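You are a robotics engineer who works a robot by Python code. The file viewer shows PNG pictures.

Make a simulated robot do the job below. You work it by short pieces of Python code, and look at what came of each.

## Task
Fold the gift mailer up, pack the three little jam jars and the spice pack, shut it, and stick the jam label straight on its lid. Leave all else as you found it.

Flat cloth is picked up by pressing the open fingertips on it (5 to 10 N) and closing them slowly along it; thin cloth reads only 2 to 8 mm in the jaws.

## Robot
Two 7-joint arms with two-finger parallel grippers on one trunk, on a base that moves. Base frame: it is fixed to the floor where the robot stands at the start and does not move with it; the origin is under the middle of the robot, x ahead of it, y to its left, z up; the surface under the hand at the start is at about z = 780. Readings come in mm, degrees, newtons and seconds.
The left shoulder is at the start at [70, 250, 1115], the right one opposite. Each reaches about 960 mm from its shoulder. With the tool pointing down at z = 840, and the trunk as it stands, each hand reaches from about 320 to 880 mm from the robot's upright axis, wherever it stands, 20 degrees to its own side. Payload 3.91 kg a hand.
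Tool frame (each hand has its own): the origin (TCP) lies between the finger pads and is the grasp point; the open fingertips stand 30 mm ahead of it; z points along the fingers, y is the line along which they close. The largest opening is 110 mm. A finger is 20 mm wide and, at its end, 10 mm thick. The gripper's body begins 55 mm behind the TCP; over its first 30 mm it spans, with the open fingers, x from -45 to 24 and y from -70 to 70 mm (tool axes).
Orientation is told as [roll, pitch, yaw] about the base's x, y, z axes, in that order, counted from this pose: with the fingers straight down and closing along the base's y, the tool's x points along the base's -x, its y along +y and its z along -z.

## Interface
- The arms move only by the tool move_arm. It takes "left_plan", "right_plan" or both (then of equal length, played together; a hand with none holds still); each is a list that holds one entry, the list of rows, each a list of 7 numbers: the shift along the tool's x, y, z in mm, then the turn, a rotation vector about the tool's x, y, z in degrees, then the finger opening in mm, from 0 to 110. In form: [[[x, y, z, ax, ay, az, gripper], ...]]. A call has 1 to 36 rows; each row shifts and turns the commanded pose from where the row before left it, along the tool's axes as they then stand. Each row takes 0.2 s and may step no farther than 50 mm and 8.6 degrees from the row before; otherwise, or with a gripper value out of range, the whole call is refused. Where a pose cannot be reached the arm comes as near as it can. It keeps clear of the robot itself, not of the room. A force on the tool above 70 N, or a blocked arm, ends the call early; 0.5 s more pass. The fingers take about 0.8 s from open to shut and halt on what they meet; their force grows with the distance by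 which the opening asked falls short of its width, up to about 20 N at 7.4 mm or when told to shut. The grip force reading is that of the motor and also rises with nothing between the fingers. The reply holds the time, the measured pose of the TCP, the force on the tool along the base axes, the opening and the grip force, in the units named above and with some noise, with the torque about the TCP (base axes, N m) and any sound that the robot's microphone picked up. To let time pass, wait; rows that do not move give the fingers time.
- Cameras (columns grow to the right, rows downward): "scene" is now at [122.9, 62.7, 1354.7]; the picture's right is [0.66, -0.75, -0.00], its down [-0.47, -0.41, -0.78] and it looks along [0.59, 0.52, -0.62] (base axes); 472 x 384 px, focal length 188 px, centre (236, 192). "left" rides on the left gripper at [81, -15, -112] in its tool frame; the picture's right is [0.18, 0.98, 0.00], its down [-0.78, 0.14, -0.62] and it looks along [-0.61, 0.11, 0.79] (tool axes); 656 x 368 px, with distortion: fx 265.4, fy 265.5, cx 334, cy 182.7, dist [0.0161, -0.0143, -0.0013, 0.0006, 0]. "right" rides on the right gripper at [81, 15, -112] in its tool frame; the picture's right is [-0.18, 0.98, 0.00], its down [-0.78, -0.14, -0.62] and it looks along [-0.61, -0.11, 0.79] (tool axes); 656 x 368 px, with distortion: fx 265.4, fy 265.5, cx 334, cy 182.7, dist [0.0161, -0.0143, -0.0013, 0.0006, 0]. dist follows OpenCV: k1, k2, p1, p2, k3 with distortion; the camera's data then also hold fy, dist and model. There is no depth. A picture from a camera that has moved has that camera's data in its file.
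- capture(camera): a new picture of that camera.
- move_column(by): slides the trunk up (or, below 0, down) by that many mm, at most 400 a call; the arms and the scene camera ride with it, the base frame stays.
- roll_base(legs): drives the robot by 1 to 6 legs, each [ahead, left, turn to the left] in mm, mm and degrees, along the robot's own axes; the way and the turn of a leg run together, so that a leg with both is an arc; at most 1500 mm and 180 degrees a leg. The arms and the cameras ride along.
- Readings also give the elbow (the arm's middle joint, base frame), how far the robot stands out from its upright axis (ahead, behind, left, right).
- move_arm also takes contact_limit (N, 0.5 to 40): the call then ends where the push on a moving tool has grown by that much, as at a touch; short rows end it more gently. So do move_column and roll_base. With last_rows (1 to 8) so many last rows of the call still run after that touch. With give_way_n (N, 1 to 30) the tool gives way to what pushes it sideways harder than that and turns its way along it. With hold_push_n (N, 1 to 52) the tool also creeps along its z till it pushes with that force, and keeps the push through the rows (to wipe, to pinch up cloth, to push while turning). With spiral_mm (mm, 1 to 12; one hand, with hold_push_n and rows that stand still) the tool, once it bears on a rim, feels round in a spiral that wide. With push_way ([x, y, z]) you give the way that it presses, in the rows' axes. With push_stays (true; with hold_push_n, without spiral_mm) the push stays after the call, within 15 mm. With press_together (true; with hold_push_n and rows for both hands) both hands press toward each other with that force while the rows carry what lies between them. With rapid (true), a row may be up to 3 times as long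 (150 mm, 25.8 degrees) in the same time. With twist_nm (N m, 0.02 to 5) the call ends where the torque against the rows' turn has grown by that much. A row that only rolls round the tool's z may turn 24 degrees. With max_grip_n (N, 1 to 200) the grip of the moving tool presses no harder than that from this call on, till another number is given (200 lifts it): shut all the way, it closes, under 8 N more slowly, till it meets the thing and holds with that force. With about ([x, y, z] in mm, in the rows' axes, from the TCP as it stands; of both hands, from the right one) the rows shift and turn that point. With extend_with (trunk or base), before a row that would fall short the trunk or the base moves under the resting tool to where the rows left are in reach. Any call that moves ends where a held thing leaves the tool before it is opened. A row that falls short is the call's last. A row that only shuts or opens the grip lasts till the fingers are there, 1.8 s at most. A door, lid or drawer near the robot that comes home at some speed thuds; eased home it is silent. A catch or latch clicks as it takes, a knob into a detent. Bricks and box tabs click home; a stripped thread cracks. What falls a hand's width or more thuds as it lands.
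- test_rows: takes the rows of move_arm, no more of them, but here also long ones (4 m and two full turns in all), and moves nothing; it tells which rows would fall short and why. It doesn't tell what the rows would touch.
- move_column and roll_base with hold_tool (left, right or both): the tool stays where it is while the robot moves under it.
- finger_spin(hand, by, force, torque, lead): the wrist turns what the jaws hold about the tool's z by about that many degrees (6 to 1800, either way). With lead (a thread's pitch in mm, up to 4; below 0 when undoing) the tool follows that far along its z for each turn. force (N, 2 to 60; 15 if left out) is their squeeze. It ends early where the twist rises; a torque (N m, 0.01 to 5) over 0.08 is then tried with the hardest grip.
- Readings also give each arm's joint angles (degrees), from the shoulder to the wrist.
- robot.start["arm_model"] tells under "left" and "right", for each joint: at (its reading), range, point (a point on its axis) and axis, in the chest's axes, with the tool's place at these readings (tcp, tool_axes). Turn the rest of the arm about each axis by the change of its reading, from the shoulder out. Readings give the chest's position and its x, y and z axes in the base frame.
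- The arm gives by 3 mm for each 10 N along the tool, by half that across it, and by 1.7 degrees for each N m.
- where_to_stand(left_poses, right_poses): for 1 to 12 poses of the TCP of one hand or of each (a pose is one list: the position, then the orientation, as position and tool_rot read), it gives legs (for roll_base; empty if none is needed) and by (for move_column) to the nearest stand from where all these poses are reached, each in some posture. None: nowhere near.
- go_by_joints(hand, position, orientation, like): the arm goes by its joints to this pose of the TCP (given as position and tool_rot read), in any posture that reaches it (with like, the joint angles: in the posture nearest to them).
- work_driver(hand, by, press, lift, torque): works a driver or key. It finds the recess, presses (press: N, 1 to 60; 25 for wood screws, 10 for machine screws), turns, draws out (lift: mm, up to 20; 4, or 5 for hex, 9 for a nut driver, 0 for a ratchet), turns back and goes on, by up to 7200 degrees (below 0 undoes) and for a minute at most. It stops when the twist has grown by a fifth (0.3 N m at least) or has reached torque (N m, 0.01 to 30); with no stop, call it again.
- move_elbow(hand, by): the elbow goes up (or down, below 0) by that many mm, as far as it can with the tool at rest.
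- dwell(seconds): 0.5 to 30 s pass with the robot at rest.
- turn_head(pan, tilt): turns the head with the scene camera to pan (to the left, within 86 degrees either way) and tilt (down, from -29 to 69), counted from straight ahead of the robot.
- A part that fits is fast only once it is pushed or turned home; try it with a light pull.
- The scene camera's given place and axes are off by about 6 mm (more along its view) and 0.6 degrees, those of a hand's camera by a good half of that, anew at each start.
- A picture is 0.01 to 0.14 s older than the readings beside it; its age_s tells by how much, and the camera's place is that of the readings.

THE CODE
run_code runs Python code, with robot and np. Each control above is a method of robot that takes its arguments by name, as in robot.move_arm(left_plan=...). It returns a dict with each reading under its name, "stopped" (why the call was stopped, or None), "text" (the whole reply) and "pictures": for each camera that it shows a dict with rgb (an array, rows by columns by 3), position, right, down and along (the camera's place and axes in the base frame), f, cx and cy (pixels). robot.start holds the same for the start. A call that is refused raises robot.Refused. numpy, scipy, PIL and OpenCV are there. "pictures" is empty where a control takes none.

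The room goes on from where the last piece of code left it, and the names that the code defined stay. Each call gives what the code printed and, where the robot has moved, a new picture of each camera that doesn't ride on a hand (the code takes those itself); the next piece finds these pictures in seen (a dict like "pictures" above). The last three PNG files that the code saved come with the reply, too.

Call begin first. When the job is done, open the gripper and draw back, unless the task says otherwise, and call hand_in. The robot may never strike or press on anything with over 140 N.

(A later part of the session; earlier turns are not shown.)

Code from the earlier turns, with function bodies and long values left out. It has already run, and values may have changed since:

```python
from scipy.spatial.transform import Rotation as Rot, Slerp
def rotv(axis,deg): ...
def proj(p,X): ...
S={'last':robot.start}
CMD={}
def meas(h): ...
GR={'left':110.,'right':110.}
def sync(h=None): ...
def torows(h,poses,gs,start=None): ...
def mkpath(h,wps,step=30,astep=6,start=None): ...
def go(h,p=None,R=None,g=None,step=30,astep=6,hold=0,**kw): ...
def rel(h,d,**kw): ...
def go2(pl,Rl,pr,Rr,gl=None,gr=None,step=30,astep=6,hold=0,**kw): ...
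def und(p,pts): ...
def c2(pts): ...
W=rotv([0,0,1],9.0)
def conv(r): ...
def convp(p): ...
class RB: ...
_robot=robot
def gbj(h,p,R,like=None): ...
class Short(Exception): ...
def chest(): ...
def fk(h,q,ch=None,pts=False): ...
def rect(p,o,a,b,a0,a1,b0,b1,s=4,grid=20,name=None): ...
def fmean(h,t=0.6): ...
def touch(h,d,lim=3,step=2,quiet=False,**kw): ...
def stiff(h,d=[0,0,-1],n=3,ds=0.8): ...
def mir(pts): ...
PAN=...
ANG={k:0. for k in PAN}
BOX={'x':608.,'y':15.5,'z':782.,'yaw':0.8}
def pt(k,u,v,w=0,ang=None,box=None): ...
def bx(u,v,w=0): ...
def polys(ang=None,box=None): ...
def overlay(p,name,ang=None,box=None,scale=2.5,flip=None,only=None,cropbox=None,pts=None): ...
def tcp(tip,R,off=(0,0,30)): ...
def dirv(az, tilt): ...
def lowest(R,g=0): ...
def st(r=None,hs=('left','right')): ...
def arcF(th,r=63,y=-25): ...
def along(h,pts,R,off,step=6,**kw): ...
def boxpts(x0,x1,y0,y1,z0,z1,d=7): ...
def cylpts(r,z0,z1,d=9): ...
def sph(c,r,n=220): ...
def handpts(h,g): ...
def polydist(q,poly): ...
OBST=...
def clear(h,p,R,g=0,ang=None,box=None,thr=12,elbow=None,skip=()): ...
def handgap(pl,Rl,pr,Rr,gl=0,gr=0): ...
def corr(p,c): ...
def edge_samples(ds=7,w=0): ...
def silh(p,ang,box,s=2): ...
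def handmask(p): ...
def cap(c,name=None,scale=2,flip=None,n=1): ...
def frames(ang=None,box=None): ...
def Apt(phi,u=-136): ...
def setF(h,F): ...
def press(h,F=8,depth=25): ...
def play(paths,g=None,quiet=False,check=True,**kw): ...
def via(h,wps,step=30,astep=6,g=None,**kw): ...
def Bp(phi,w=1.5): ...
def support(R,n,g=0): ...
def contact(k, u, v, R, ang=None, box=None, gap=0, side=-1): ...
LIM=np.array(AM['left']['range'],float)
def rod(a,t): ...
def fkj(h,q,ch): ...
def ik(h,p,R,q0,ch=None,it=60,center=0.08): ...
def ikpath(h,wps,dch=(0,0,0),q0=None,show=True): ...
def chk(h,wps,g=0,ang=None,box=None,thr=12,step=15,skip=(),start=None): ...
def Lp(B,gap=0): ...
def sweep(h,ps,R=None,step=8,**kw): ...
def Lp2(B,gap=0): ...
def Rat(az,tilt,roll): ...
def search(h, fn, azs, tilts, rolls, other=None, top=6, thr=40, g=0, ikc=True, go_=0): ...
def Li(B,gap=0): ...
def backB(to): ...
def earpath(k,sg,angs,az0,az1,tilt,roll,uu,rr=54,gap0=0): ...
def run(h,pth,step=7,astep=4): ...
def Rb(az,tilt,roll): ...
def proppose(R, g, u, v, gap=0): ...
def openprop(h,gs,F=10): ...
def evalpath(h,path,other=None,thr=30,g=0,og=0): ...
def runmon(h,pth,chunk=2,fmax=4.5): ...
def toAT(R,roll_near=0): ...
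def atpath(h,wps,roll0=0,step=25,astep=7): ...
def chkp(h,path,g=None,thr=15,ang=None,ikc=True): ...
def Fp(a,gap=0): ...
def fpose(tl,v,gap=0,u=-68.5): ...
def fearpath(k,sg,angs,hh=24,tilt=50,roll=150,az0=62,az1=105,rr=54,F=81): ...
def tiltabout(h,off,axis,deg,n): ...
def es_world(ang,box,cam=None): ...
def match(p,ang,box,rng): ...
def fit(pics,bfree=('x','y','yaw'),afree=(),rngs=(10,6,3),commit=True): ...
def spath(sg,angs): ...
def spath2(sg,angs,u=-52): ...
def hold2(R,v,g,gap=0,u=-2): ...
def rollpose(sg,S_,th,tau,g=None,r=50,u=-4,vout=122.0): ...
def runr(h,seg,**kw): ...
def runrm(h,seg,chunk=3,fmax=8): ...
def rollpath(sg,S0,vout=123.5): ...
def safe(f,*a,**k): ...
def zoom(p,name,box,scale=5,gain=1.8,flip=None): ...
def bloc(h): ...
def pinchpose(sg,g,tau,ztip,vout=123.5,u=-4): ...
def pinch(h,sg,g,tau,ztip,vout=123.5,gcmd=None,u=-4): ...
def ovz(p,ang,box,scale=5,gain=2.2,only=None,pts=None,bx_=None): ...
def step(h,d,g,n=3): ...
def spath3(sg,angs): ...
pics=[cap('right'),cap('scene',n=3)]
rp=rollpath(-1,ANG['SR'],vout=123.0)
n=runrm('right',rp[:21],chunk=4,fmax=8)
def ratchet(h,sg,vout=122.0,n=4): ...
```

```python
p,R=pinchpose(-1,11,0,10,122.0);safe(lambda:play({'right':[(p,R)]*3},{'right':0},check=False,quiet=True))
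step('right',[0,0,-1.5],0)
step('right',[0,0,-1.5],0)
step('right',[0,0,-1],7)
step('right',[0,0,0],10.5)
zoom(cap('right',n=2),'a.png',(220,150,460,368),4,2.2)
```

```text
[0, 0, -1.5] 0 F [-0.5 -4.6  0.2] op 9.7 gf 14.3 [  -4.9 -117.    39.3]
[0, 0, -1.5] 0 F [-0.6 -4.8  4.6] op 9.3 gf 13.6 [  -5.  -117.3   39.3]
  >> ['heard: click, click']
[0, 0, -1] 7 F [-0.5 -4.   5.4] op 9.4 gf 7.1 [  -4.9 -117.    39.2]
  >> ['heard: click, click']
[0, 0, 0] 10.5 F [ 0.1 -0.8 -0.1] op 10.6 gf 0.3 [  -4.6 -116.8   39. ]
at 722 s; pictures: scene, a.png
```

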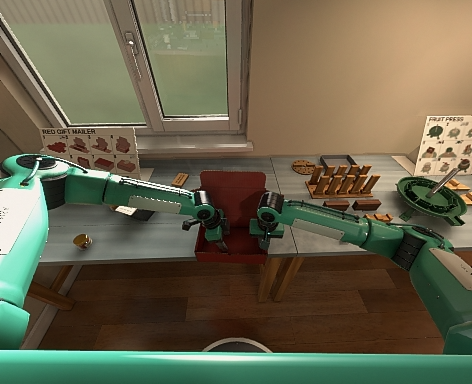

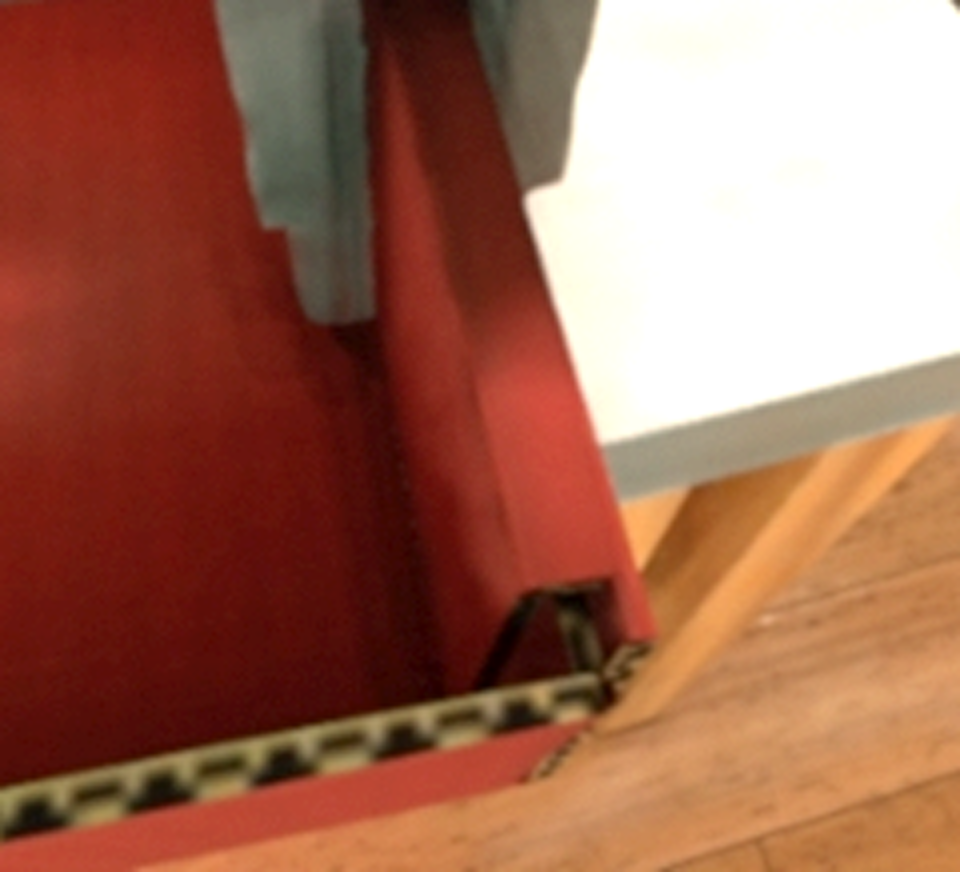

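```python
step('right',[0,0,0],15);step('right',[0,1,0],32)
zoom(cap('right',n=2),'b.png',(220,150,460,368),4,2.2)
rel('right',[0,0,95],step=15,quiet=True)
ANG.update(SR=90,PR=90,IR=90,FER=90,BER=90,PL=90,IL=90)
pr_=atpath('right',[([450,-170,930],(60,15,60)),([375,-140,850],(15,45,10)),([380,-85,745],(0,68,0)),([418,-85,735],(0,68,0))],90);chkp('right',pr_,g=90)
play({'right':pr_},{'right':90})
p=cap('right',n=4);zoom(p,'a.png',(150,100,500,300),4,2.0)
```

```text
[0, 0, 0] 15 F [-0.4 -0.2 -0.3] op 14.4 gf 0.1 [  -4.7 -116.7   39. ]
[0, 1, 0] 32 F [-0.3  0.  -0.3] op 31.5 gf 0.0 [  -5.5 -114.9   36.3]
chk right {'hand': 88}
   ik worst 5.9 end [ 16  34 -84 114 -49 -80  94] [ 180 -447  873] min elbow z 873
R p=[416.5 -84.5 734.9] rpy=[ -0.  -68.2   0.1] F=[-0.7  0.   0.4] op=90.5 g=0.0 J=[ 18  34 -86 114 -49 -80  95] el=[ 188 -444  877]
at 730 s; pictures: scene, b.png, a.png
```

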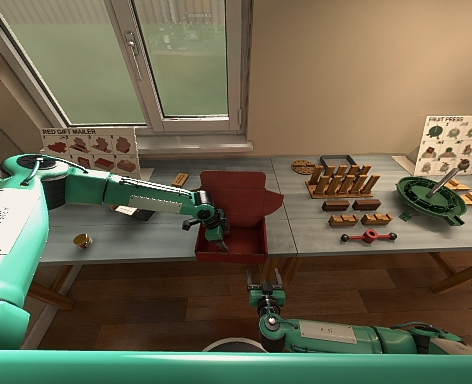

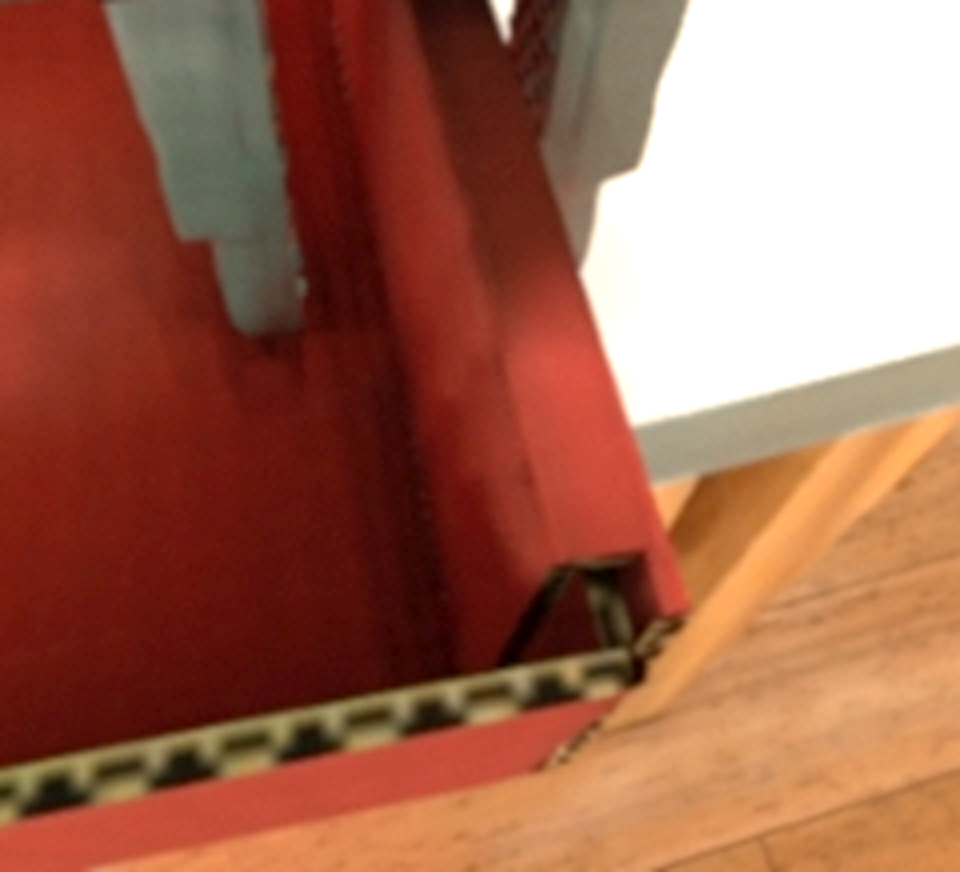

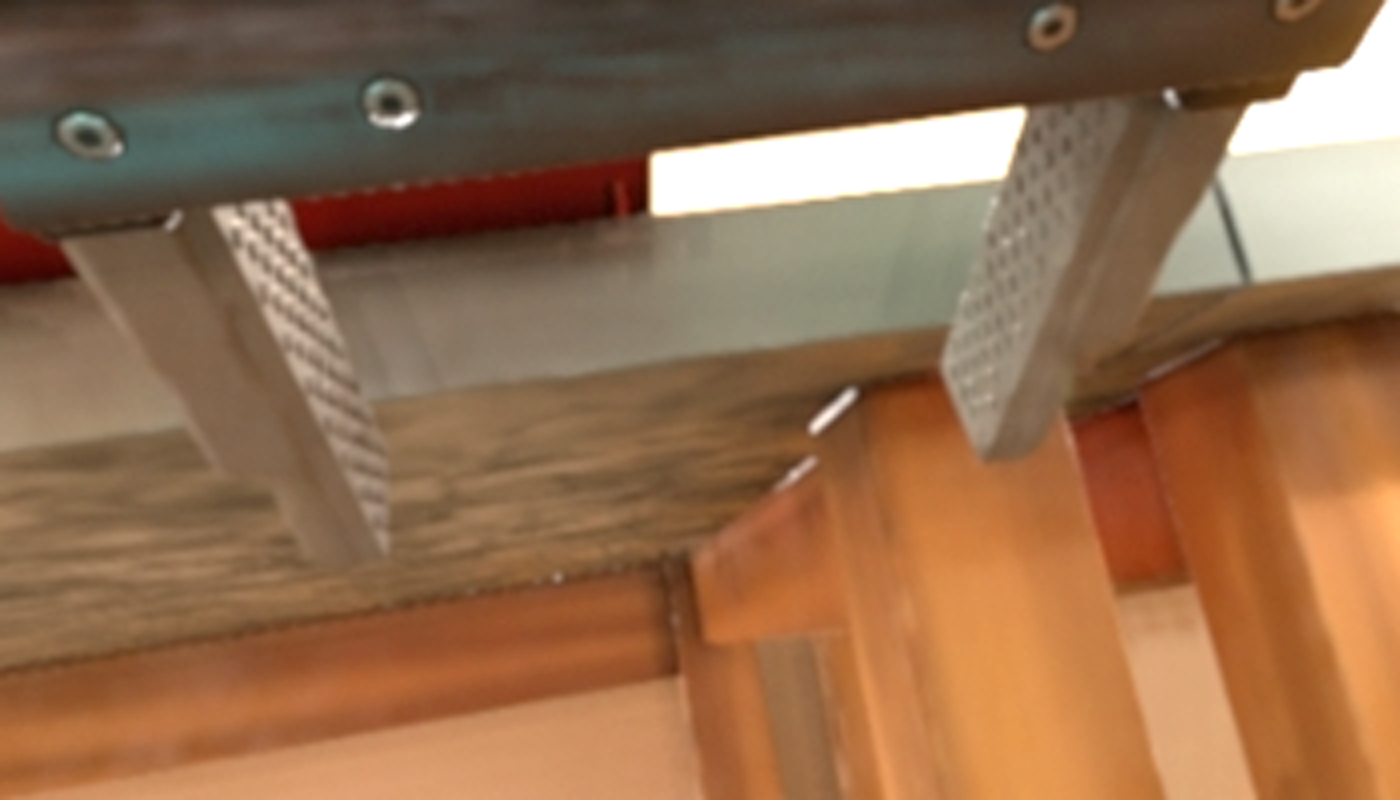

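```python
go('right',[432,-78,745],Rat(0,72,0),step=8);print(clear('right',*meas('right'),90,thr=20))
p=cap('right',n=6);uv=proj(p,[bx(-48,-115,-1.5)])[0];c=(int(655-uv[0]),int(367-uv[1]));print(c)
zoom(p,'a.png',(c[0]-40,c[1]-28,c[0]+40,c[1]+28),14,2.2)
```

```text
R p=[429.5 -78.1 743.9] rpy=[  0.3 -71.8  -0.1] F=[0.6 0.3 0.4] op=90.5 g=0.0 J=[ 19  32 -86 112 -51 -81  96] el=[ 197 -437  877]
{'f+/table': 14, 'f-/table': 14}
(316, 158)
at 731 s; pictures: scene, a.png
```

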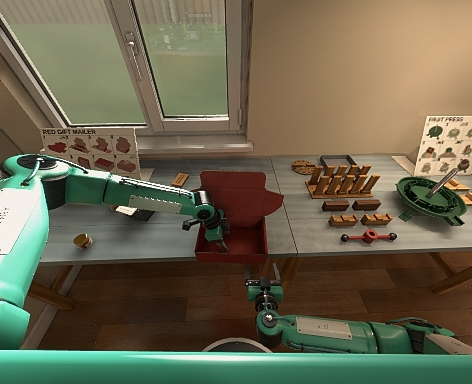

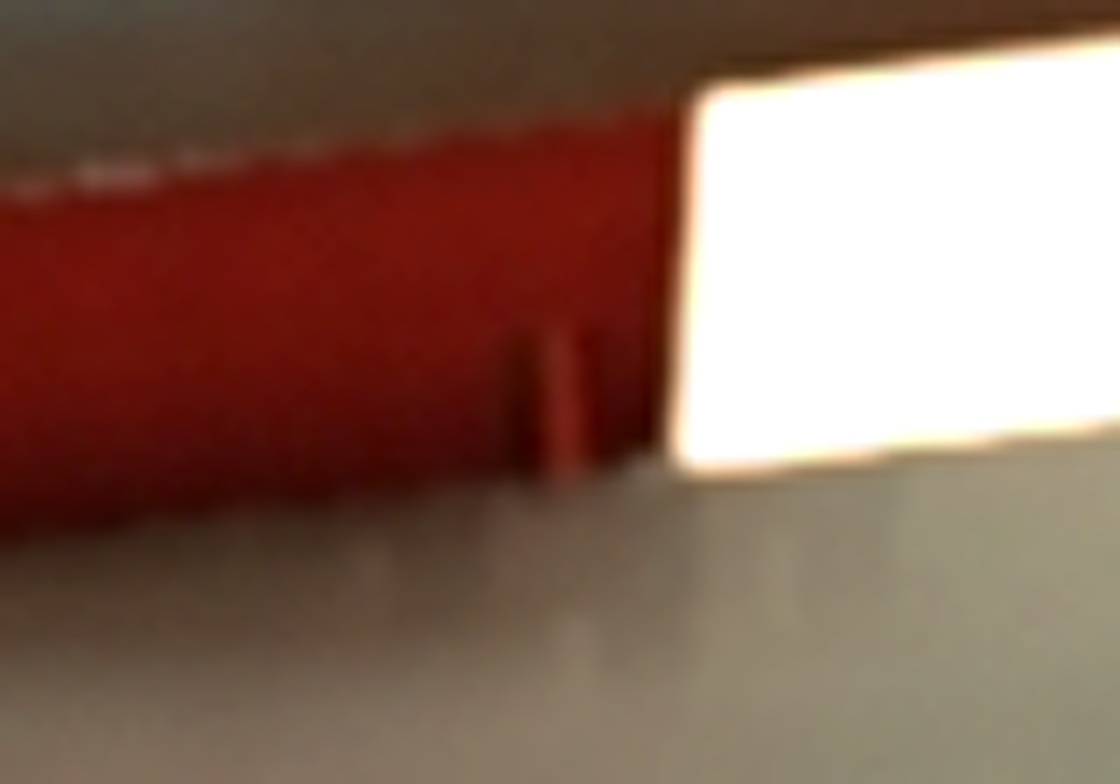

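```python
pr_=atpath('right',[([375,-95,745],(0,68,0)),([370,-150,860],(15,45,10)),([470,-230,960],(40,15,30))],0);chkp('right',pr_,g=90);play({'right':pr_},quiet=True)
setF('left',11)
p,R=CMD['left'];c=bx(0,0);Q=rotv([0,0,1],2.3)
go('left',c+Q@(p-c)+[52,-12,0],Q@R,step=4,quiet=True);print(fmean('left'))
BOX['x']+=52;BOX['y']-=12;BOX['yaw']+=2.3
rel('left',[0,0,6],step=3,quiet=True);go('left',CMD['left'][0]+[-10,0,110],step=15,quiet=True)
go2(bx(-40,215,190),Rb(-70,10,0),bx(-40,-215,190),Rb(70,10,0),gl=110,gr=110,quiet=True,hold=1)
pics=[cap('left',n=2),cap('right',n=2),cap('scene',n=3)];fit(pics,afree=('F','B','lid'))
overlay(pics[0],'a.png',scale=2);overlay(pics[1],'b.png',scale=2)
```

```text
chk right {'hand': 97}
   ik worst 20.7 end [ 53  61 -59 131  70 -86  54] [ 252 -584 1088] min elbow z 876
Traceback (most recent call last):
  File "code106", line 1, in <module>
    pr_=atpath('right',[([375,-95,745],(0,68,0)),([370,-150,860],(15,45,10)),([470,-230,960],(40,15,30))],0);chkp('right',pr_,g=90);play({'right':pr_},quiet=True)
                                                                                                                                    ~~~~^^^^^^^^^^^^^^^^^^^^^^^^^^
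  File "code30", line 24, in play
    if 'every row is in reach' not in t: raise Short(t)
                                         ^^^^^^^^^^^^^^
Short: right hand would fall short: row 9, 10, 11, 12, 13, 14, 15, 16 (row 9: joint 4 at its end (1 is at the shoulder); short by 11.0 mm and 2.0 degrees; another posture of the arm reaches the last pose; with extend_with the robot looks for a place from which the rows are in reach)
at 731 s; pictures: scene
```

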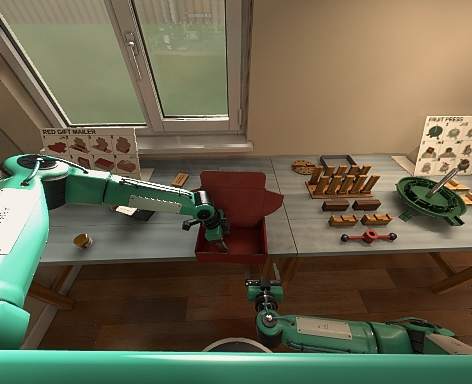

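```python
st()
print(BOX, ANG)
```

```text
L p=[529.1  63.  814.8] rpy=[  0.1 -18.2 -92.6] F=[ 0.1  1.1 18.7] op=59.6 g=0.0 J=[  86   29 -117  103   86  -45  -19] el=[ 438  433 1175]
R p=[429.5 -78.1 743.9] rpy=[  0.3 -71.8  -0.1] F=[0.6 0.3 0.4] op=90.5 g=0.0 J=[ 19  32 -86 112 -51 -81  96] el=[ 197 -437  877]
{'x': 523.1686980412103, 'y': 29.85163495374762, 'z': 781.5, 'yaw': -2.1474434998566174, 'phi': 0.0} {'base': 0.0, 'F': 86.83259950216082, 'B': 87.37733039386299, 'lid': 2.5271612862923662, 'T': 0.0, 'FEL': 90.0, 'BEL': 90.0, 'SL': 90.0, 'PL': 90, 'IL': 90, 'DL': 0.0, 'FER': 90, 'BER': 90, 'SR': 90, 'PR': 90, 'IR': 90, 'DR': 0.0}
at 731 s; pictures: none, as the robot has not moved
```

```python
print(OBST)
def tp(h,pth):
    t=_robot.test_rows(**{h+'_plan':[torows(h,pth,[GR[h]]*len(pth))]})['text']
    return t
for w in ([([395,-90,744],(0,72,0)),([400,-200,830],(0,65,0)),([480,-230,900],(0,30,0)),([520,-200,940],(0,0,0))],
          [([400,-120,744],(0,72,0)),([410,-220,810],(0,60,0)),([450,-240,880],(0,30,0)),([520,-200,940],(0,0,0))],
          [([400,-120,744],(0,60,0)),([410,-220,780],(0,30,0)),([430,-240,860],(0,0,0)),([520,-200,940],(0,0,0))]):
    pth=atpath('right',w)
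    print(len(pth),tp('right',pth)[:300])
    try: chkp('right',pth,90,10)
    except Exception as e: print(e)
```

```text
{'disp': ((600, 770), (365, 530), (780, 862)), 'jarA': ((716, 762), (250, 296), (780, 828)), 'spice': ((840, 950), (270, 355), (780, 805)), 'rack': ((740, 900), (-620, -340), (780, 915)), 'blocks': ((500, 700), (-640, -365), (780, 825)), 'card': ((790, 1000), (470, 930), (780, 1075)), 'table': ((475, 1150), (-900, 1100), (740, 780))}
19 every row is in reach
chk right {'hand': 97}
   ik worst 0.0 end [  59   46  -64  116   72 -102   63] [ 334 -518 1064] min elbow z 875
18 every row is in reach
chk right {'hand': 101}
   ik worst 0.0 end [  59   46  -64  116   72 -102   63] [ 334 -518 1064] min elbow z 880
19 every row is in reach
chk right {'hand': 102}
   ik worst 0.0 end [ 62  47 -68 116  74 -99  64] [ 337 -522 1078] min elbow z 882
at 731 s; pictures: scene
```

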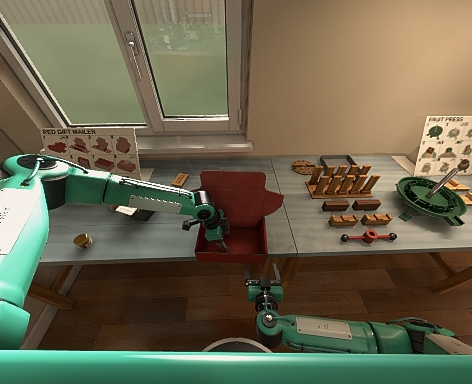

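```python
pth=atpath('right',[([392,-90,744],(0,72,0)),([395,-205,830],(0,65,0)),([470,-240,900],(0,30,0)),([540,-220,960],(0,0,0))])
chkp('right',pth,90,20)
safe(run,'right',pth)
st()
p=cap('right','r.png');pl=cap('left','l.png')
```

```text
chk right {'hand': 98, 'f+/base': 17, 'f+/F': 17, 'f+/FER': 17, 'f+/SR': 16}
   ik worst 0.0 end [  62   48  -64  113   75 -102   59] [ 335 -525 1082] min elbow z 875
Traceback (most recent call last):
  File "code109", line 3, in <module>
    safe(run,'right',pth)
    ~~~~^^^^^^^^^^^^^^^^^
  File "code87", line 3, in safe
    try: return f(*a,**k)
                ~^^^^^^^^
  File "code52", line 7, in run
    def run(h,pth,step=7,astep=4): return play({h:mkpath(h,[(p,R) for p,R,a in pth],step,astep)},quiet=True)
                                                                      ^^^^^
ValueError: not enough values to unpack (expected 3, got 2)
at 731 s; pictures: none, as the robot has not moved
```

```python
safe(play,{'right':pth})
st()
p=cap('right','r.png');pl=cap('left','l.png')
```

```text
R p=[ 538.3 -219.4  959.1] rpy=[ 0.  -0.1  0.5] F=[ 0.2 -0.1  0.4] op=90.5 g=0.1 J=[  62   48  -63  113   75 -102   59] el=[ 339 -522 1078]
L p=[529.1  62.9 814.8] rpy=[  0.1 -18.1 -92.6] F=[ 0.   3.4 16.3] op=60.2 g=0.0 J=[  86   29 -117  103   86  -45  -19] el=[ 436  436 1169]
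R p=[ 538.3 -219.4  959.1] rpy=[ 0.  -0.1  0.5] F=[ 0.2 -0.1  0.4] op=90.5 g=0.1 J=[  62   48  -63  113   75 -102   59] el=[ 339 -522 1078]
at 736 s; pictures: scene, r.png, l.png
```

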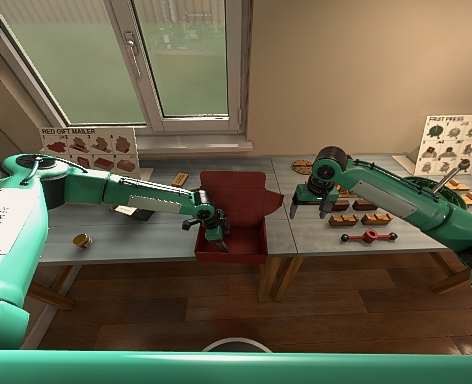

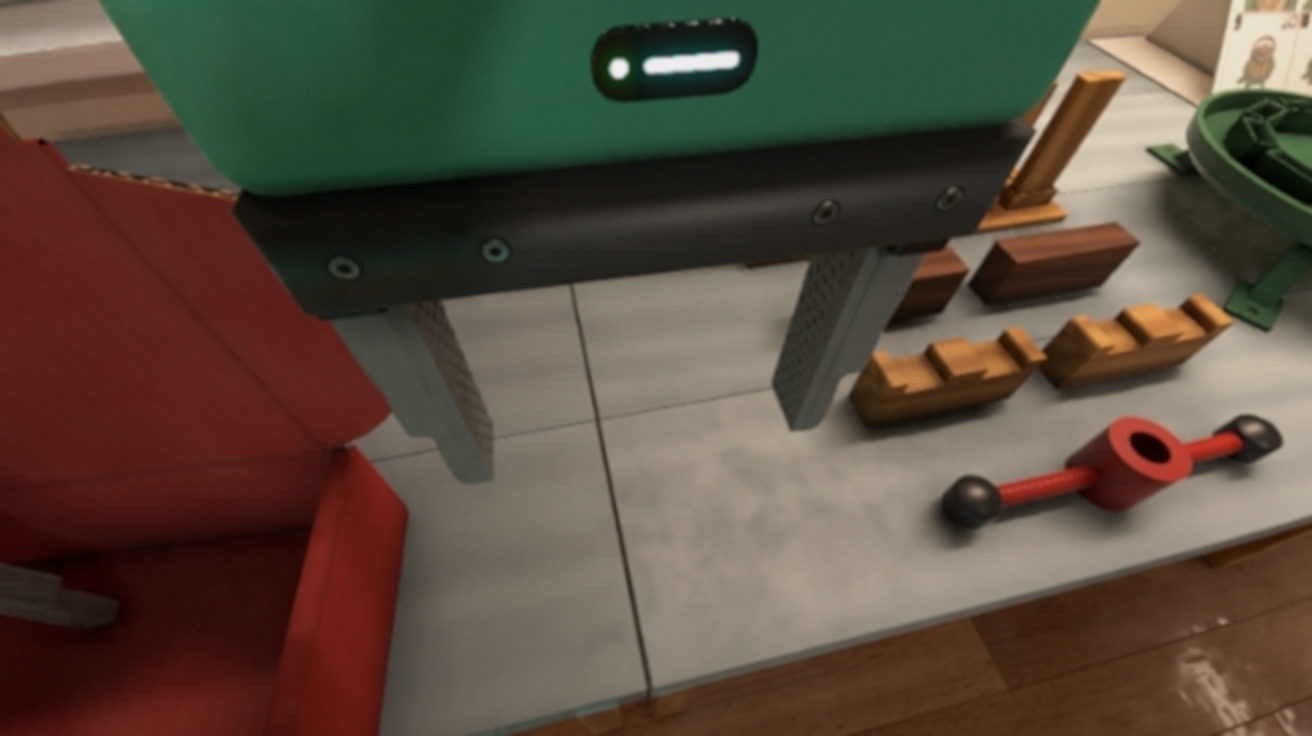

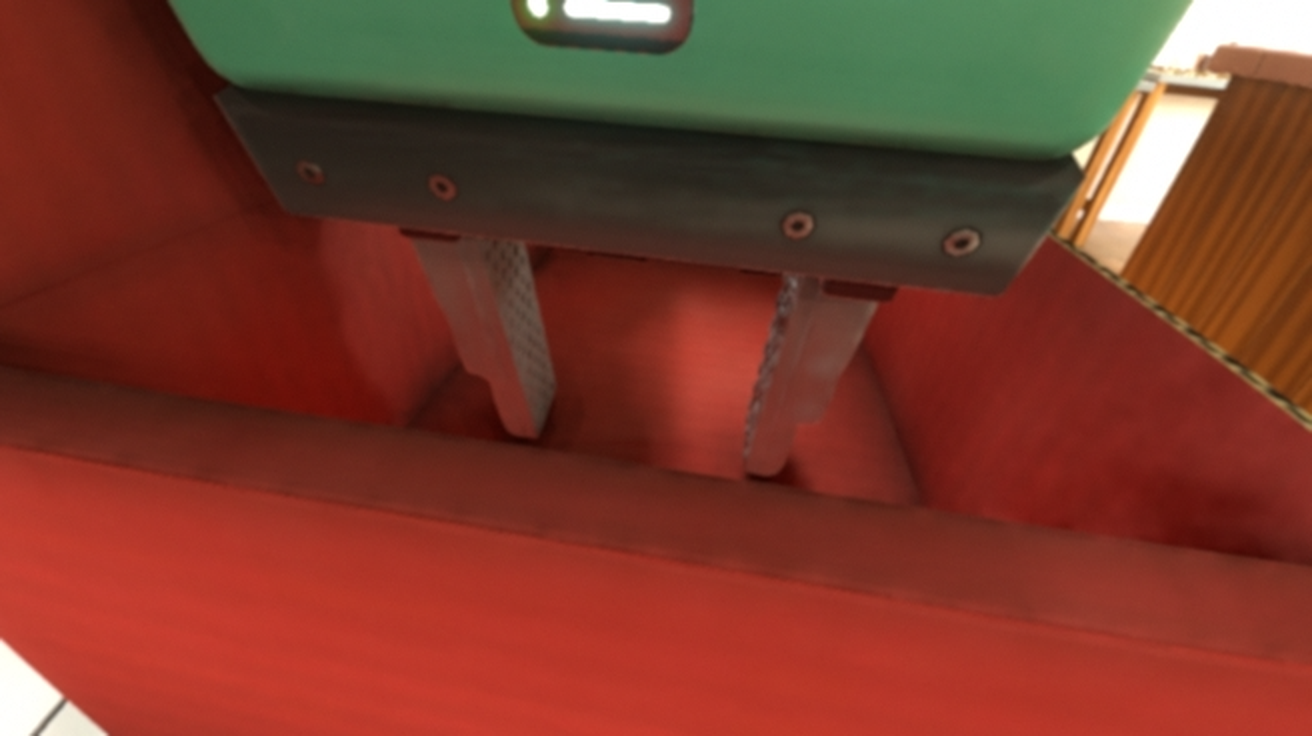

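```python
setF('left',12)
p0,R0=CMD['left'];m0,M0=meas('left')
Rz=rotv([0,0,1],2.3)
safe(go,'left',p0+[52,-14,0],Rz@R0,step=4,astep=0.5,check=True)
m1,M1=meas('left')
dy=np.degrees(Rot.from_matrix(M1@M0.T).as_rotvec()[2])
tipa=m0+M0@[0,0,30];tipb=m1+M1@[0,0,30]
c=np.array([BOX['x'],BOX['y'],tipa[2]]);c2=tipb+rotv([0,0,1],dy)@(c-tipa)
BOX['x'],BOX['y'],BOX['yaw']=c2[0],c2[1],BOX['yaw']+dy
print(BOX)
p=cap('right');ps=cap('scene')
fit([p,ps],('x','y','yaw'),())
overlay(p,'r.png')
```

```text
hold left F [ 0.5  2.2 12.8] p [529.   62.8 814.9]
L p=[577.8  47.7 814.8] rpy=[ -0.1 -18.3 -90.3] F=[-4.9  2.8 15.3] op=59.5 g=0.0 J=[  85   25 -115   93   92  -46  -24] el=[ 451  413 1165]
  !! dev left [-2.2 -0.9  7. ] 94.0
Short: large deviation
{'x': np.float64(573.1054497896264), 'y': np.float64(14.442888106583737), 'z': 781.5, 'yaw': np.float64(0.09008504153335783), 'phi': 0.0}
fit n [25, 271] med 0.53 {'x': 557.5, 'y': 11.9, 'yaw': -0.7} {}
at 740 s; pictures: scene, r.png
```

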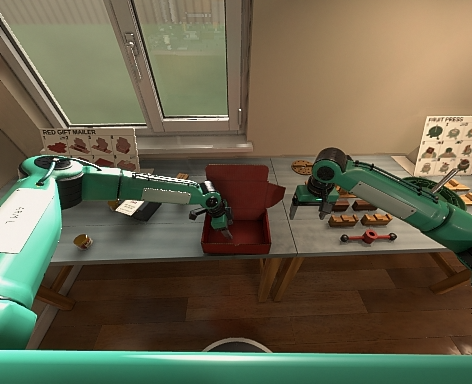

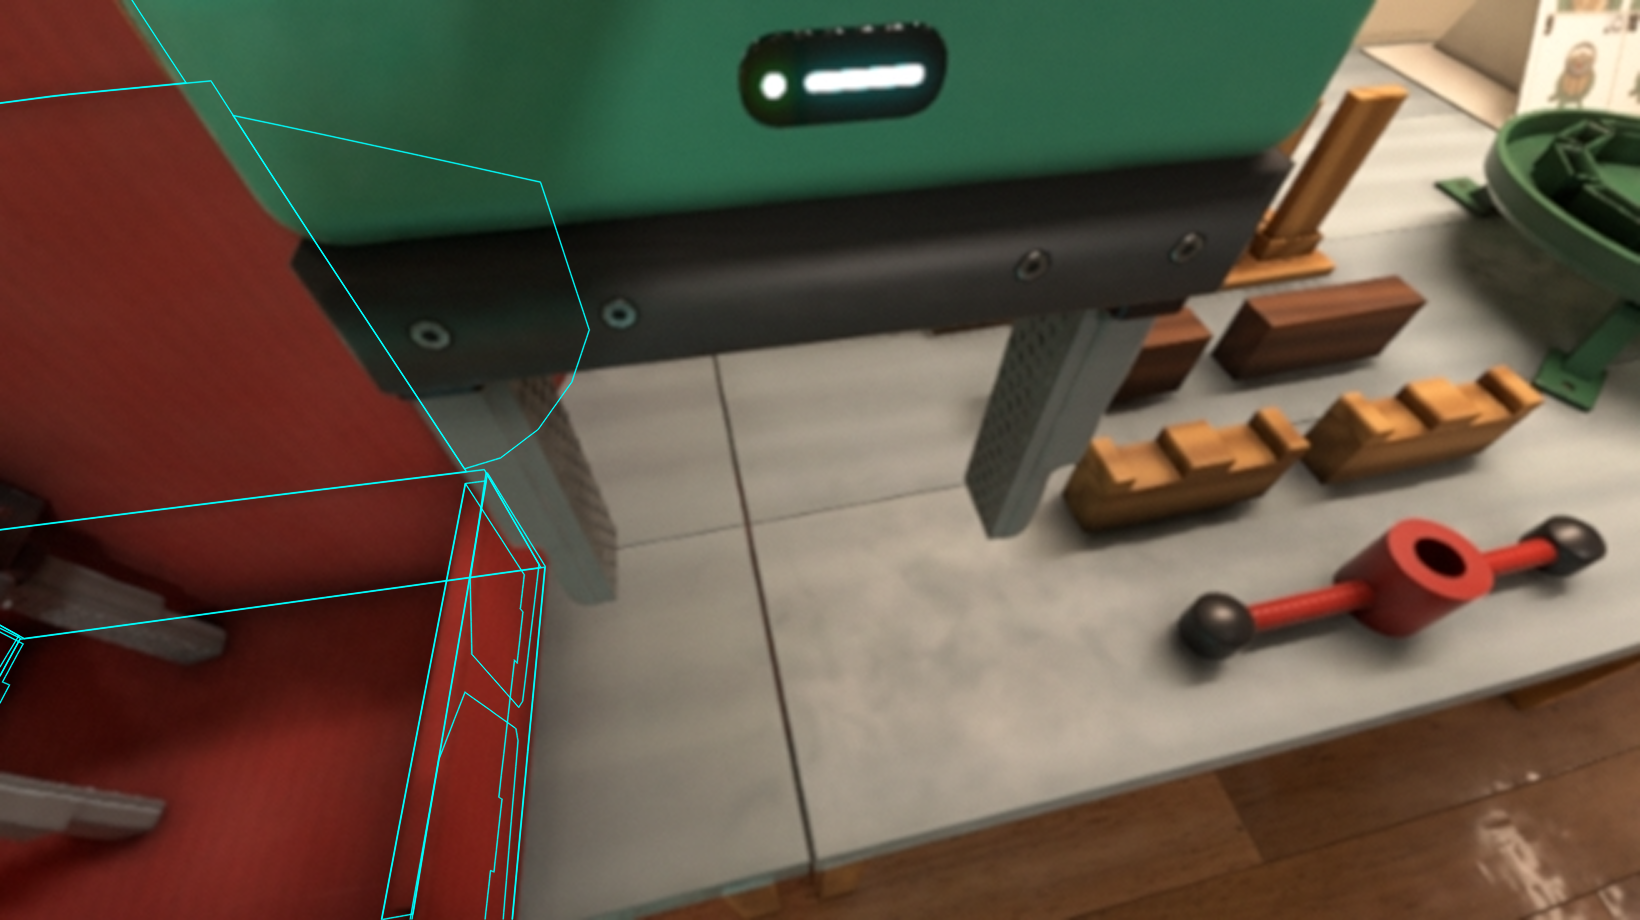

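```python
import types,dis
def used_globals():
    out={}
    for n,f in list(globals().items()):
        if isinstance(f,types.FunctionType) and f.__globals__ is globals():
            def walk(co):
                for ins in dis.get_instructions(co):
                    if ins.opname=='LOAD_GLOBAL': out.setdefault(ins.argval,set()).add(n)
                for c_ in co.co_consts:
                    if isinstance(c_,types.CodeType): walk(c_)
            walk(f.__code__)
    return out
ug=used_globals()
print({k:sorted(v)[:4] for k,v in ug.items() if k in globals() and not isinstance(globals()[k],(types.FunctionType,types.ModuleType,type))})
```

```text
{'R0': ['R2rpy', 'fpose', 'rpy2R'], 'S': ['_st', 'cap', 'chest', 'chkp'], 'CMD': ['asR', 'atpath', 'go2', 'grip'], '_robot': ['_st', 'play', 'st', 'tp'], 'rb': ['cap', 'fmean', 'gbj', 'play'], 'CAL': ['cap'], 'P': ['avgcap', 'cap'], 'GR': ['chkp', 'openprop', 'play', 'press'], 'robot': ['avgcap', 'test'], 'W': ['chest', 'conv', 'convp', 'fmean'], 'AM': ['fk', 'fkj'], 'ANG': ['fit', 'frames'], 'BOX': ['Rb', 'fit', 'fpose', 'frames'], 'PAN': ['clear', 'edge_samples', 'frames', 'polys'], '_HP': ['handpts'], 'OBST': ['clear'], 'ESp': ['es_world'], 'ESk': ['es_world', 'fit'], 'ESt': ['es_world'], '_PT': ['fkj'], '_AX': ['fkj'], 'LIM': ['f', 'ik'], 'RL': ['Lp', 'Lp2'], 'RLi': ['Li'], 'RR': ['Fp']}
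at 740 s; pictures: none, as the robot has not moved
```

```python
R0=np.diag([-1.,1,-1])
_R0=np.diag([-1.,1,-1]);_W=W.copy()
def rpy2R(rpy):
    assert np.allclose(W,_W) and np.allclose(R0,_R0),'global overwritten'
    return Rot.from_euler('xyz',rpy,degrees=True).as_matrix()@_R0
sync()
print(CMD['left'],toAT(CMD['left'][1],0),CMD['right'])
ps=cap('scene',n=2);pr=cap('right',n=2)
BOX.update(x=570,y=14,yaw=0)
fit([pr,ps],('x','y','yaw'),())
print(BOX)
overlay(pr,'r.png');overlay(ps,'s.png',scale=6,cropbox=(150,140,330,280))
```

```text
(array([577.8,  47.7, 814.8]), array([[ 0. ,  1. , -0. ],
       [ 0.9, -0. , -0.3],
       [-0.3, -0. , -0.9]])) (np.float64(-90.61847603263945), np.float64(18.300263867502046), np.float64(-0.3023691058958238)) (array([ 538.1, -219.7,  958.7]), array([[-1., -0.,  0.],
       [-0.,  1.,  0.],
       [-0.,  0., -1.]]))
fit n [34, 299] med 0.48 {'x': 557.5, 'y': 12.0, 'yaw': -0.3} {}
{'x': 557.5459493197484, 'y': 11.997173227265483, 'z': 781.5, 'yaw': -0.3420245500116851, 'phi': 0.0}
at 740 s; pictures: r.png, s.png
```

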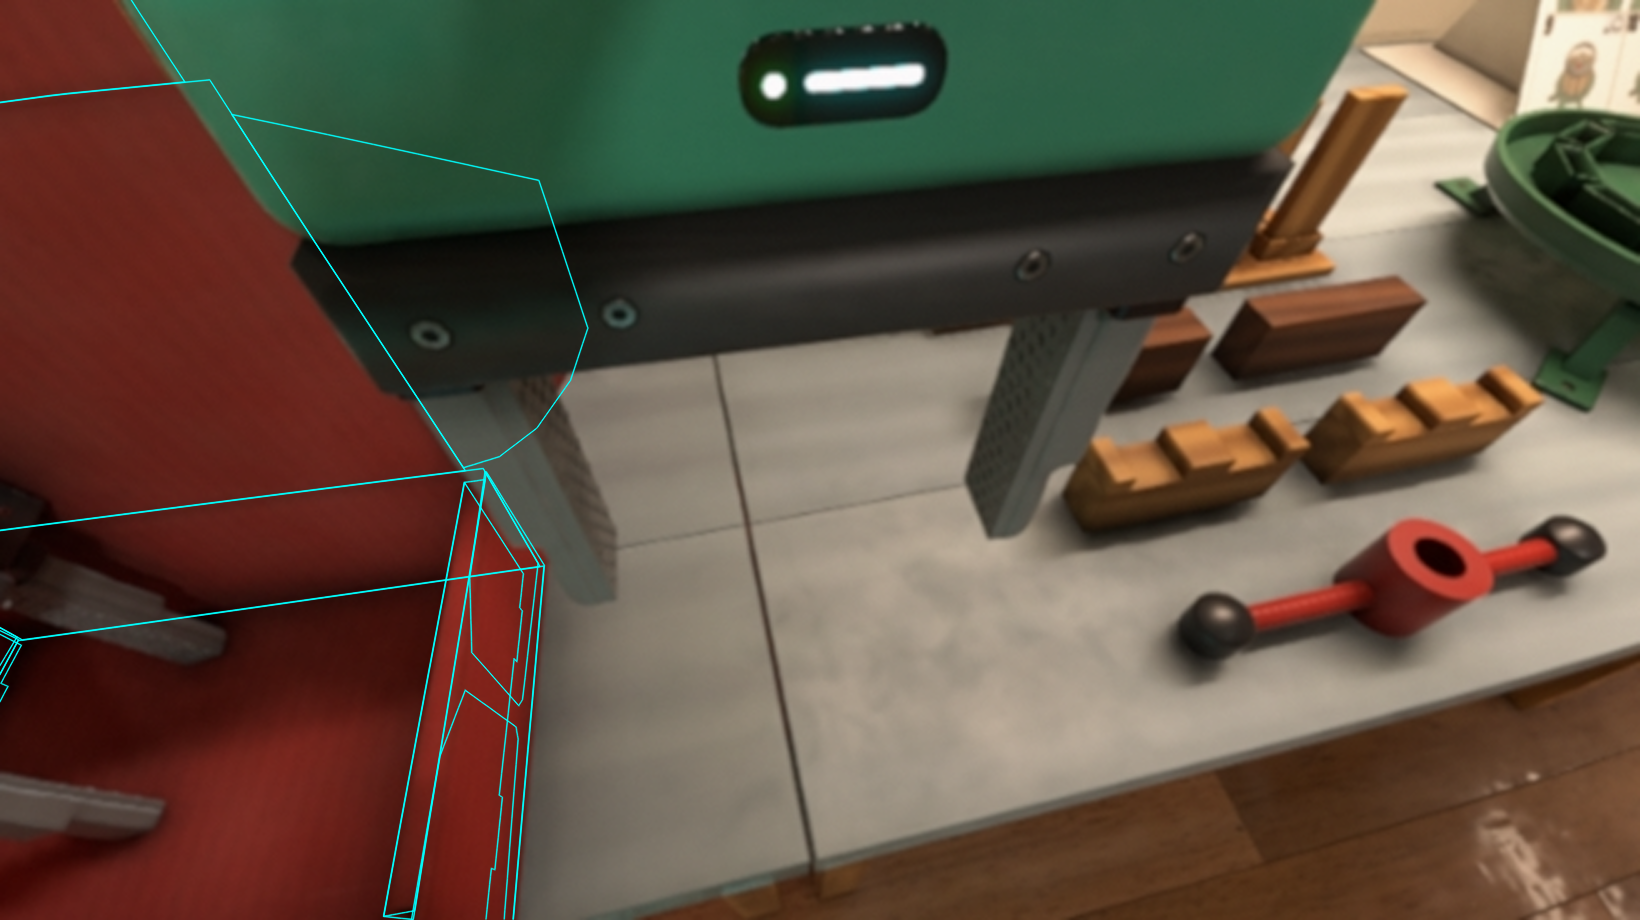

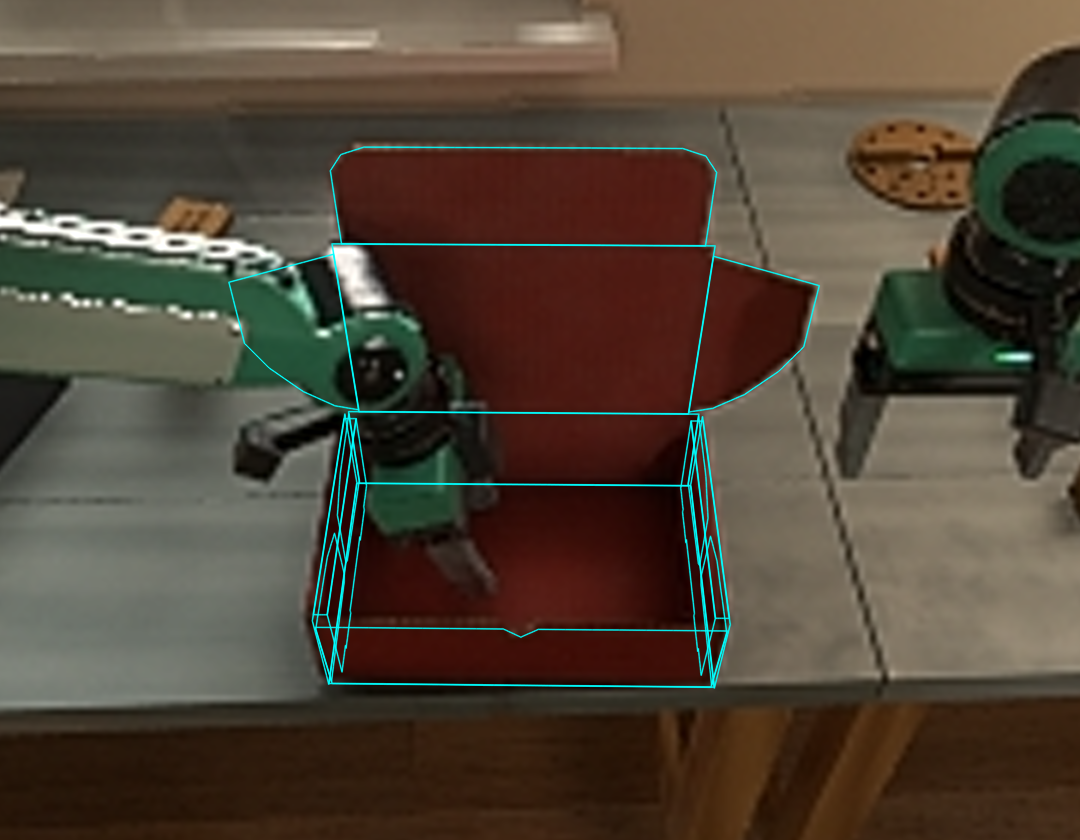

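```python
print(LIM, PAN['DL'][3], PAN['T'][3], PAN['lid'][3], PAN['DL'][:3])
pL,RL_=CMD['left']
safe(go,'left',pL+[0,0,5],quiet=True)
pth=mkpath('left',[(pL+[-18,0,12],None),(pL+[-25,20,130],None)],step=15)
chkp('left',pth,60,12)
safe(play,{'left':pth})
pth=atpath('left',[([520,250,1010],(0,10,0))],roll0=0)
print(toAT(CMD['left'][1],0))
pth=mkpath('left',[([500,200,990],Rat(-60,10,0)),([540,300,1020],Rat(0,15,0))])
chkp('left',pth,60,20)
safe(play,{'left':pth},{'left':100})
pl=cap('left','l.png')
```

```text
[[ -66.  170.]
 [ -23.  147.]
 [-147.  147.]
 [   2.  144.]
 [-164.  164.]
 [-115.  115.]
 [-172.  172.]] [(154, 110.5), (158, 126), (172, 145), (195, 164), (218, 176), (271, 176), (294, 110.5)] [(302, 105), (355, 105), (366, 98), (371, 85), (371, -85), (366, -98), (355, -105), (302, -105)] [(152, 110.5), (302, 110.5), (302, -110.5), (152, -110.5)] ('lid', (0, 110.5), (1, 0, 0))
  !! dev left [ 1.3 -0.2 -4.9] 0.1
chk left {'f+/base': 9, 'f+/table': 12, 'f-/base': 9, 'f-/table': 12, 'body/lid': 10, 'hand': 193}
   ik worst 0.0 end [  89   34 -100  106   92  -62  -20] [ 421  466 1196] min elbow z 1162
L p=[552.8  67.2 938.3] rpy=[ -0.2 -18.3 -90.3] F=[ 0.3  0.4 -0.6] op=60.5 g=0.1 J=[  96   32 -111  106   96  -54  -20] el=[ 426  459 1236]
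  !! dev left [ 0.1 -0.5 -6.5] 0.1
(np.float64(-90.61847603263945), np.float64(18.300263867502046), np.float64(-0.3023691058958238))
chk left {'hand': 226}
   ik worst 0.0 end [  98   63 -100  122   78  -78   61] [ 279  604 1235] min elbow z 1235
L p=[ 540.1  299.  1014.3] rpy=[ -0.1 -14.9   0.2] F=[ 0.2 -0.8  0. ] op=100.3 g=0.1 J=[ 113   60 -118  122   82  -70   63] el=[ 284  595 1281]
  !! dev left [ 0.1 -1.  -5.7] 0.2
at 748 s; pictures: scene, l.png
```

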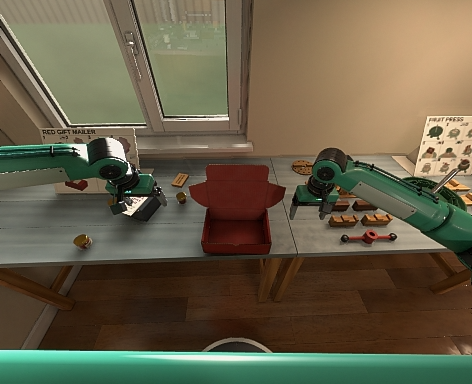

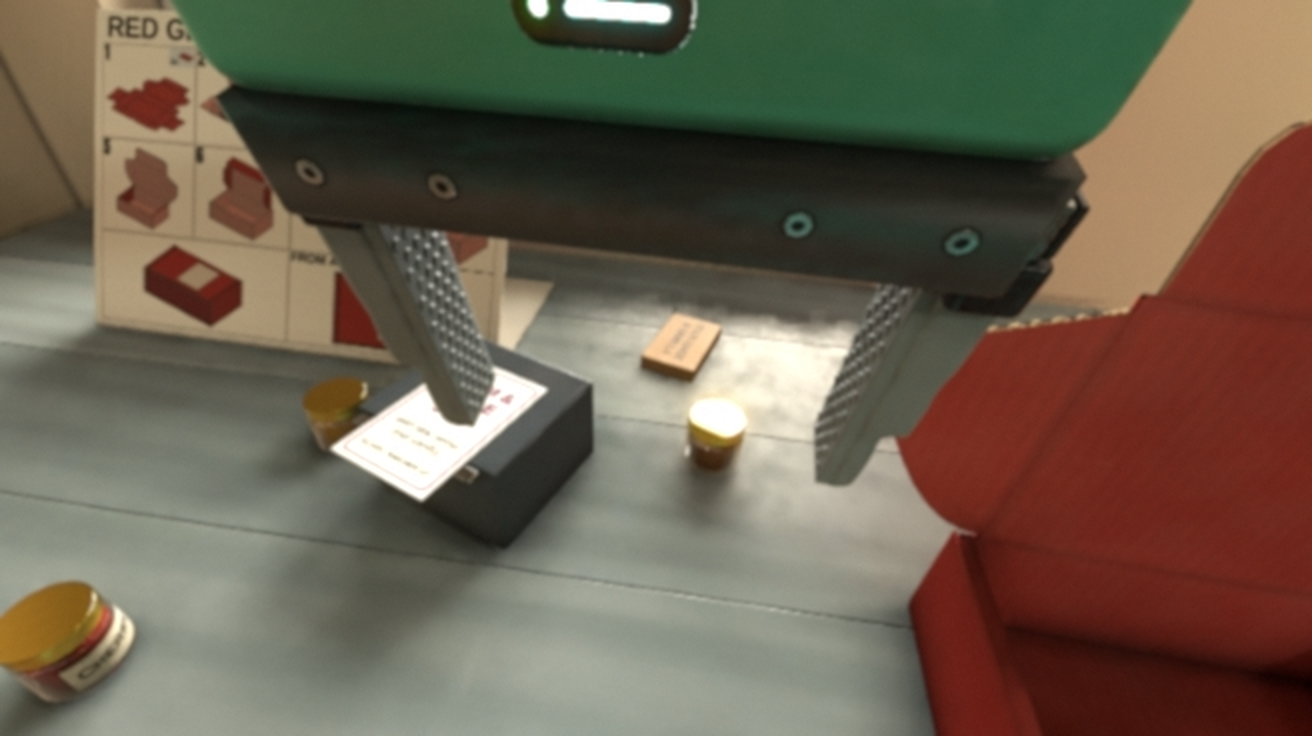

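```python
sync()
def flap_pose(k,th,tilt=65,r_tip=25,h_tip=85,ang=None,box=None):
    a=dict(ANG if ang is None else ang);a[k]=th
    Rk,t=frames(a,box)[k];sg=1 if k=='DL' else -1
    rh=Rk@np.array([0,sg,0.]);hh=Rk@np.array([1.,0,0])
    z=-np.sin(np.radians(tilt))*rh-np.cos(np.radians(tilt))*hh
    x=-hh-z*(z@-hh);x/=np.linalg.norm(x)
    R=np.column_stack([x,np.cross(z,x),z])
    tip=t+Rk@np.array([152+h_tip,sg*(110.5+r_tip),0])
    return tip-30*z,R,a
for bxx in (580,620):
  bb=dict(BOX,x=bxx)
  for h,k in (('left','DL'),('right','DR')):
    for tilt in (55,70):
        q=np.array(S['last'][h+'_joint angles']);out=[];cl={}
        for th in (0,30,60,90,110,135):
            p_,R_,a_=flap_pose(k,th,tilt,box=bb)
            q,e,el=ik(h,p_,R_,q);out.append((th,round(e,1),list(q.round().astype(int)[3:])))
            for kk,v in clear(h,p_,R_,3,a_,bb,20,skip=(('f',k),)).items(): cl[kk]=min(v,cl.get(kk,99))
        print(bxx,h,tilt,[(a,b,[int(i) for i in c]) for a,b,c in out],cl)
```

```text
580 left 55 [(0, np.float64(0.0), [85, 121, -61, -68]), (30, np.float64(0.0), [106, 88, -33, -18]), (60, np.float64(0.0), [120, 30, -51, 46]), (90, np.float64(0.0), [121, 7, -87, 69]), (110, np.float64(0.0), [114, -4, -106, 75]), (135, np.float64(0.0), [99, -48, -108, 58])] {'f+/lid': 13, 'f-/lid': 4, 'body/lid': 15, 'body/T': 13}
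580 left 70 [(0, np.float64(0.0), [81, 126, -65, -77]), (30, np.float64(0.0), [105, 99, -27, -40]), (60, np.float64(0.0), [120, 19, -43, 28]), (90, np.float64(0.0), [121, -22, -69, 42]), (110, np.float64(0.0), [113, -45, -82, 49]), (135, np.float64(0.0), [97, -65, -96, 60])] {'f+/lid': 15, 'f-/lid': 6}
580 right 55 [(0, np.float64(0.0), [86, 107, -71, -62]), (30, np.float64(0.0), [107, 79, -46, -18]), (60, np.float64(0.0), [120, 30, -58, 35]), (90, np.float64(0.0), [121, 1, -89, 57]), (110, np.float64(0.0), [113, -20, -103, 57]), (135, np.float64(0.0), [98, -53, -105, 55])] {'f+/lid': 4, 'f-/lid': 13, 'body/lid': 15, 'body/T': 13}
580 right 70 [(0, np.float64(0.0), [82, 114, -71, -71]), (30, np.float64(0.0), [106, 88, -37, -36]), (60, np.float64(0.0), [121, 21, -47, 19]), (90, np.float64(0.0), [121, -24, -68, 37]), (110, np.float64(0.0), [113, -46, -81, 48]), (135, np.float64(0.0), [96, -66, -96, 60])] {'f+/lid': 6, 'f-/lid': 15}
620 left 55 [(0, np.float64(0.0), [75, 120, -66, -71]), (30, np.float64(0.0), [99, 92, -37, -24]), (60, np.float64(0.0), [113, 34, -49, 41]), (90, np.float64(0.0), [114, 9, -83, 67]), (110, np.float64(0.0), [107, -1, -101, 75]), (135, np.float64(0.0), [92, -31, -113, 70])] {'f+/lid': 13, 'f-/lid': 4, 'body/lid': 15, 'body/T': 13}
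620 left 70 [(0, np.float64(0.0), [71, 125, -70, -79]), (30, np.float64(0.0), [98, 100, -33, -44]), (60, np.float64(0.0), [114, 23, -41, 24]), (90, np.float64(0.0), [115, -19, -67, 42]), (110, np.float64(0.0), [107, -41, -81, 51]), (135, np.float64(0.0), [90, -61, -95, 62])] {'f+/lid': 15, 'f-/lid': 6}
620 right 55 [(0, np.float64(0.0), [76, 106, -74, -65]), (30, np.float64(0.0), [99, 82, -48, -23]), (60, np.float64(0.0), [113, 33, -56, 31]), (90, np.float64(0.0), [114, 4, -85, 57]), (110, np.float64(0.0), [107, -14, -100, 62]), (135, np.float64(0.0), [91, -45, -106, 60])] {'f+/lid': 4, 'f-/lid': 13, 'body/lid': 15, 'body/T': 13}
620 right 70 [(0, np.float64(0.0), [72, 114, -75, -74]), (30, np.float64(0.0), [99, 90, -41, -40]), (60, np.float64(0.0), [114, 24, -45, 16]), (90, np.float64(0.0), [115, -21, -66, 37]), (110, np.float64(0.0), [107, -43, -80, 50]), (135, np.float64(0.0), [89, -62, -96, 63])] {'f+/lid': 6, 'f-/lid': 15}
at 748 s; pictures: none, as the robot has not moved
```

```python
Rv=Rat(0,8,0)
def tipp(tip,R): return np.array(tip,float)-30*R[:,2]
pth=mkpath('right',[(tipp([450,-120,930],Rv),Rv),(tipp([445,12,900],Rv),Rv),(tipp([452,12,800],Rv),Rv)],step=25)
chkp('right',pth,100,15)
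safe(play,{'right':pth},{'right':100})
pr=cap('right','r.png')
fit([pr,cap('scene')],('x','y','yaw'),('F',))
overlay(pr,'r.png')
```

```text
chk right {'hand': 179}
   ik worst 0.0 end [ 67  20 -96 113  56 -87  96] [ 433 -359 1052] min elbow z 1051
R p=[447.2  12.3 832.6] rpy=[-0.  -8.  -0.1] F=[0.5 0.3 1. ] op=100.2 g=0.0 J=[ 61  20 -90 113  53 -91  92] el=[ 416 -359 1027]
fit n [84, 255] med 0.52 {'x': 558.7, 'y': 15.4, 'yaw': -1.3} {'F': (84.0, 59)}
at 752 s; pictures: scene, r.png
```

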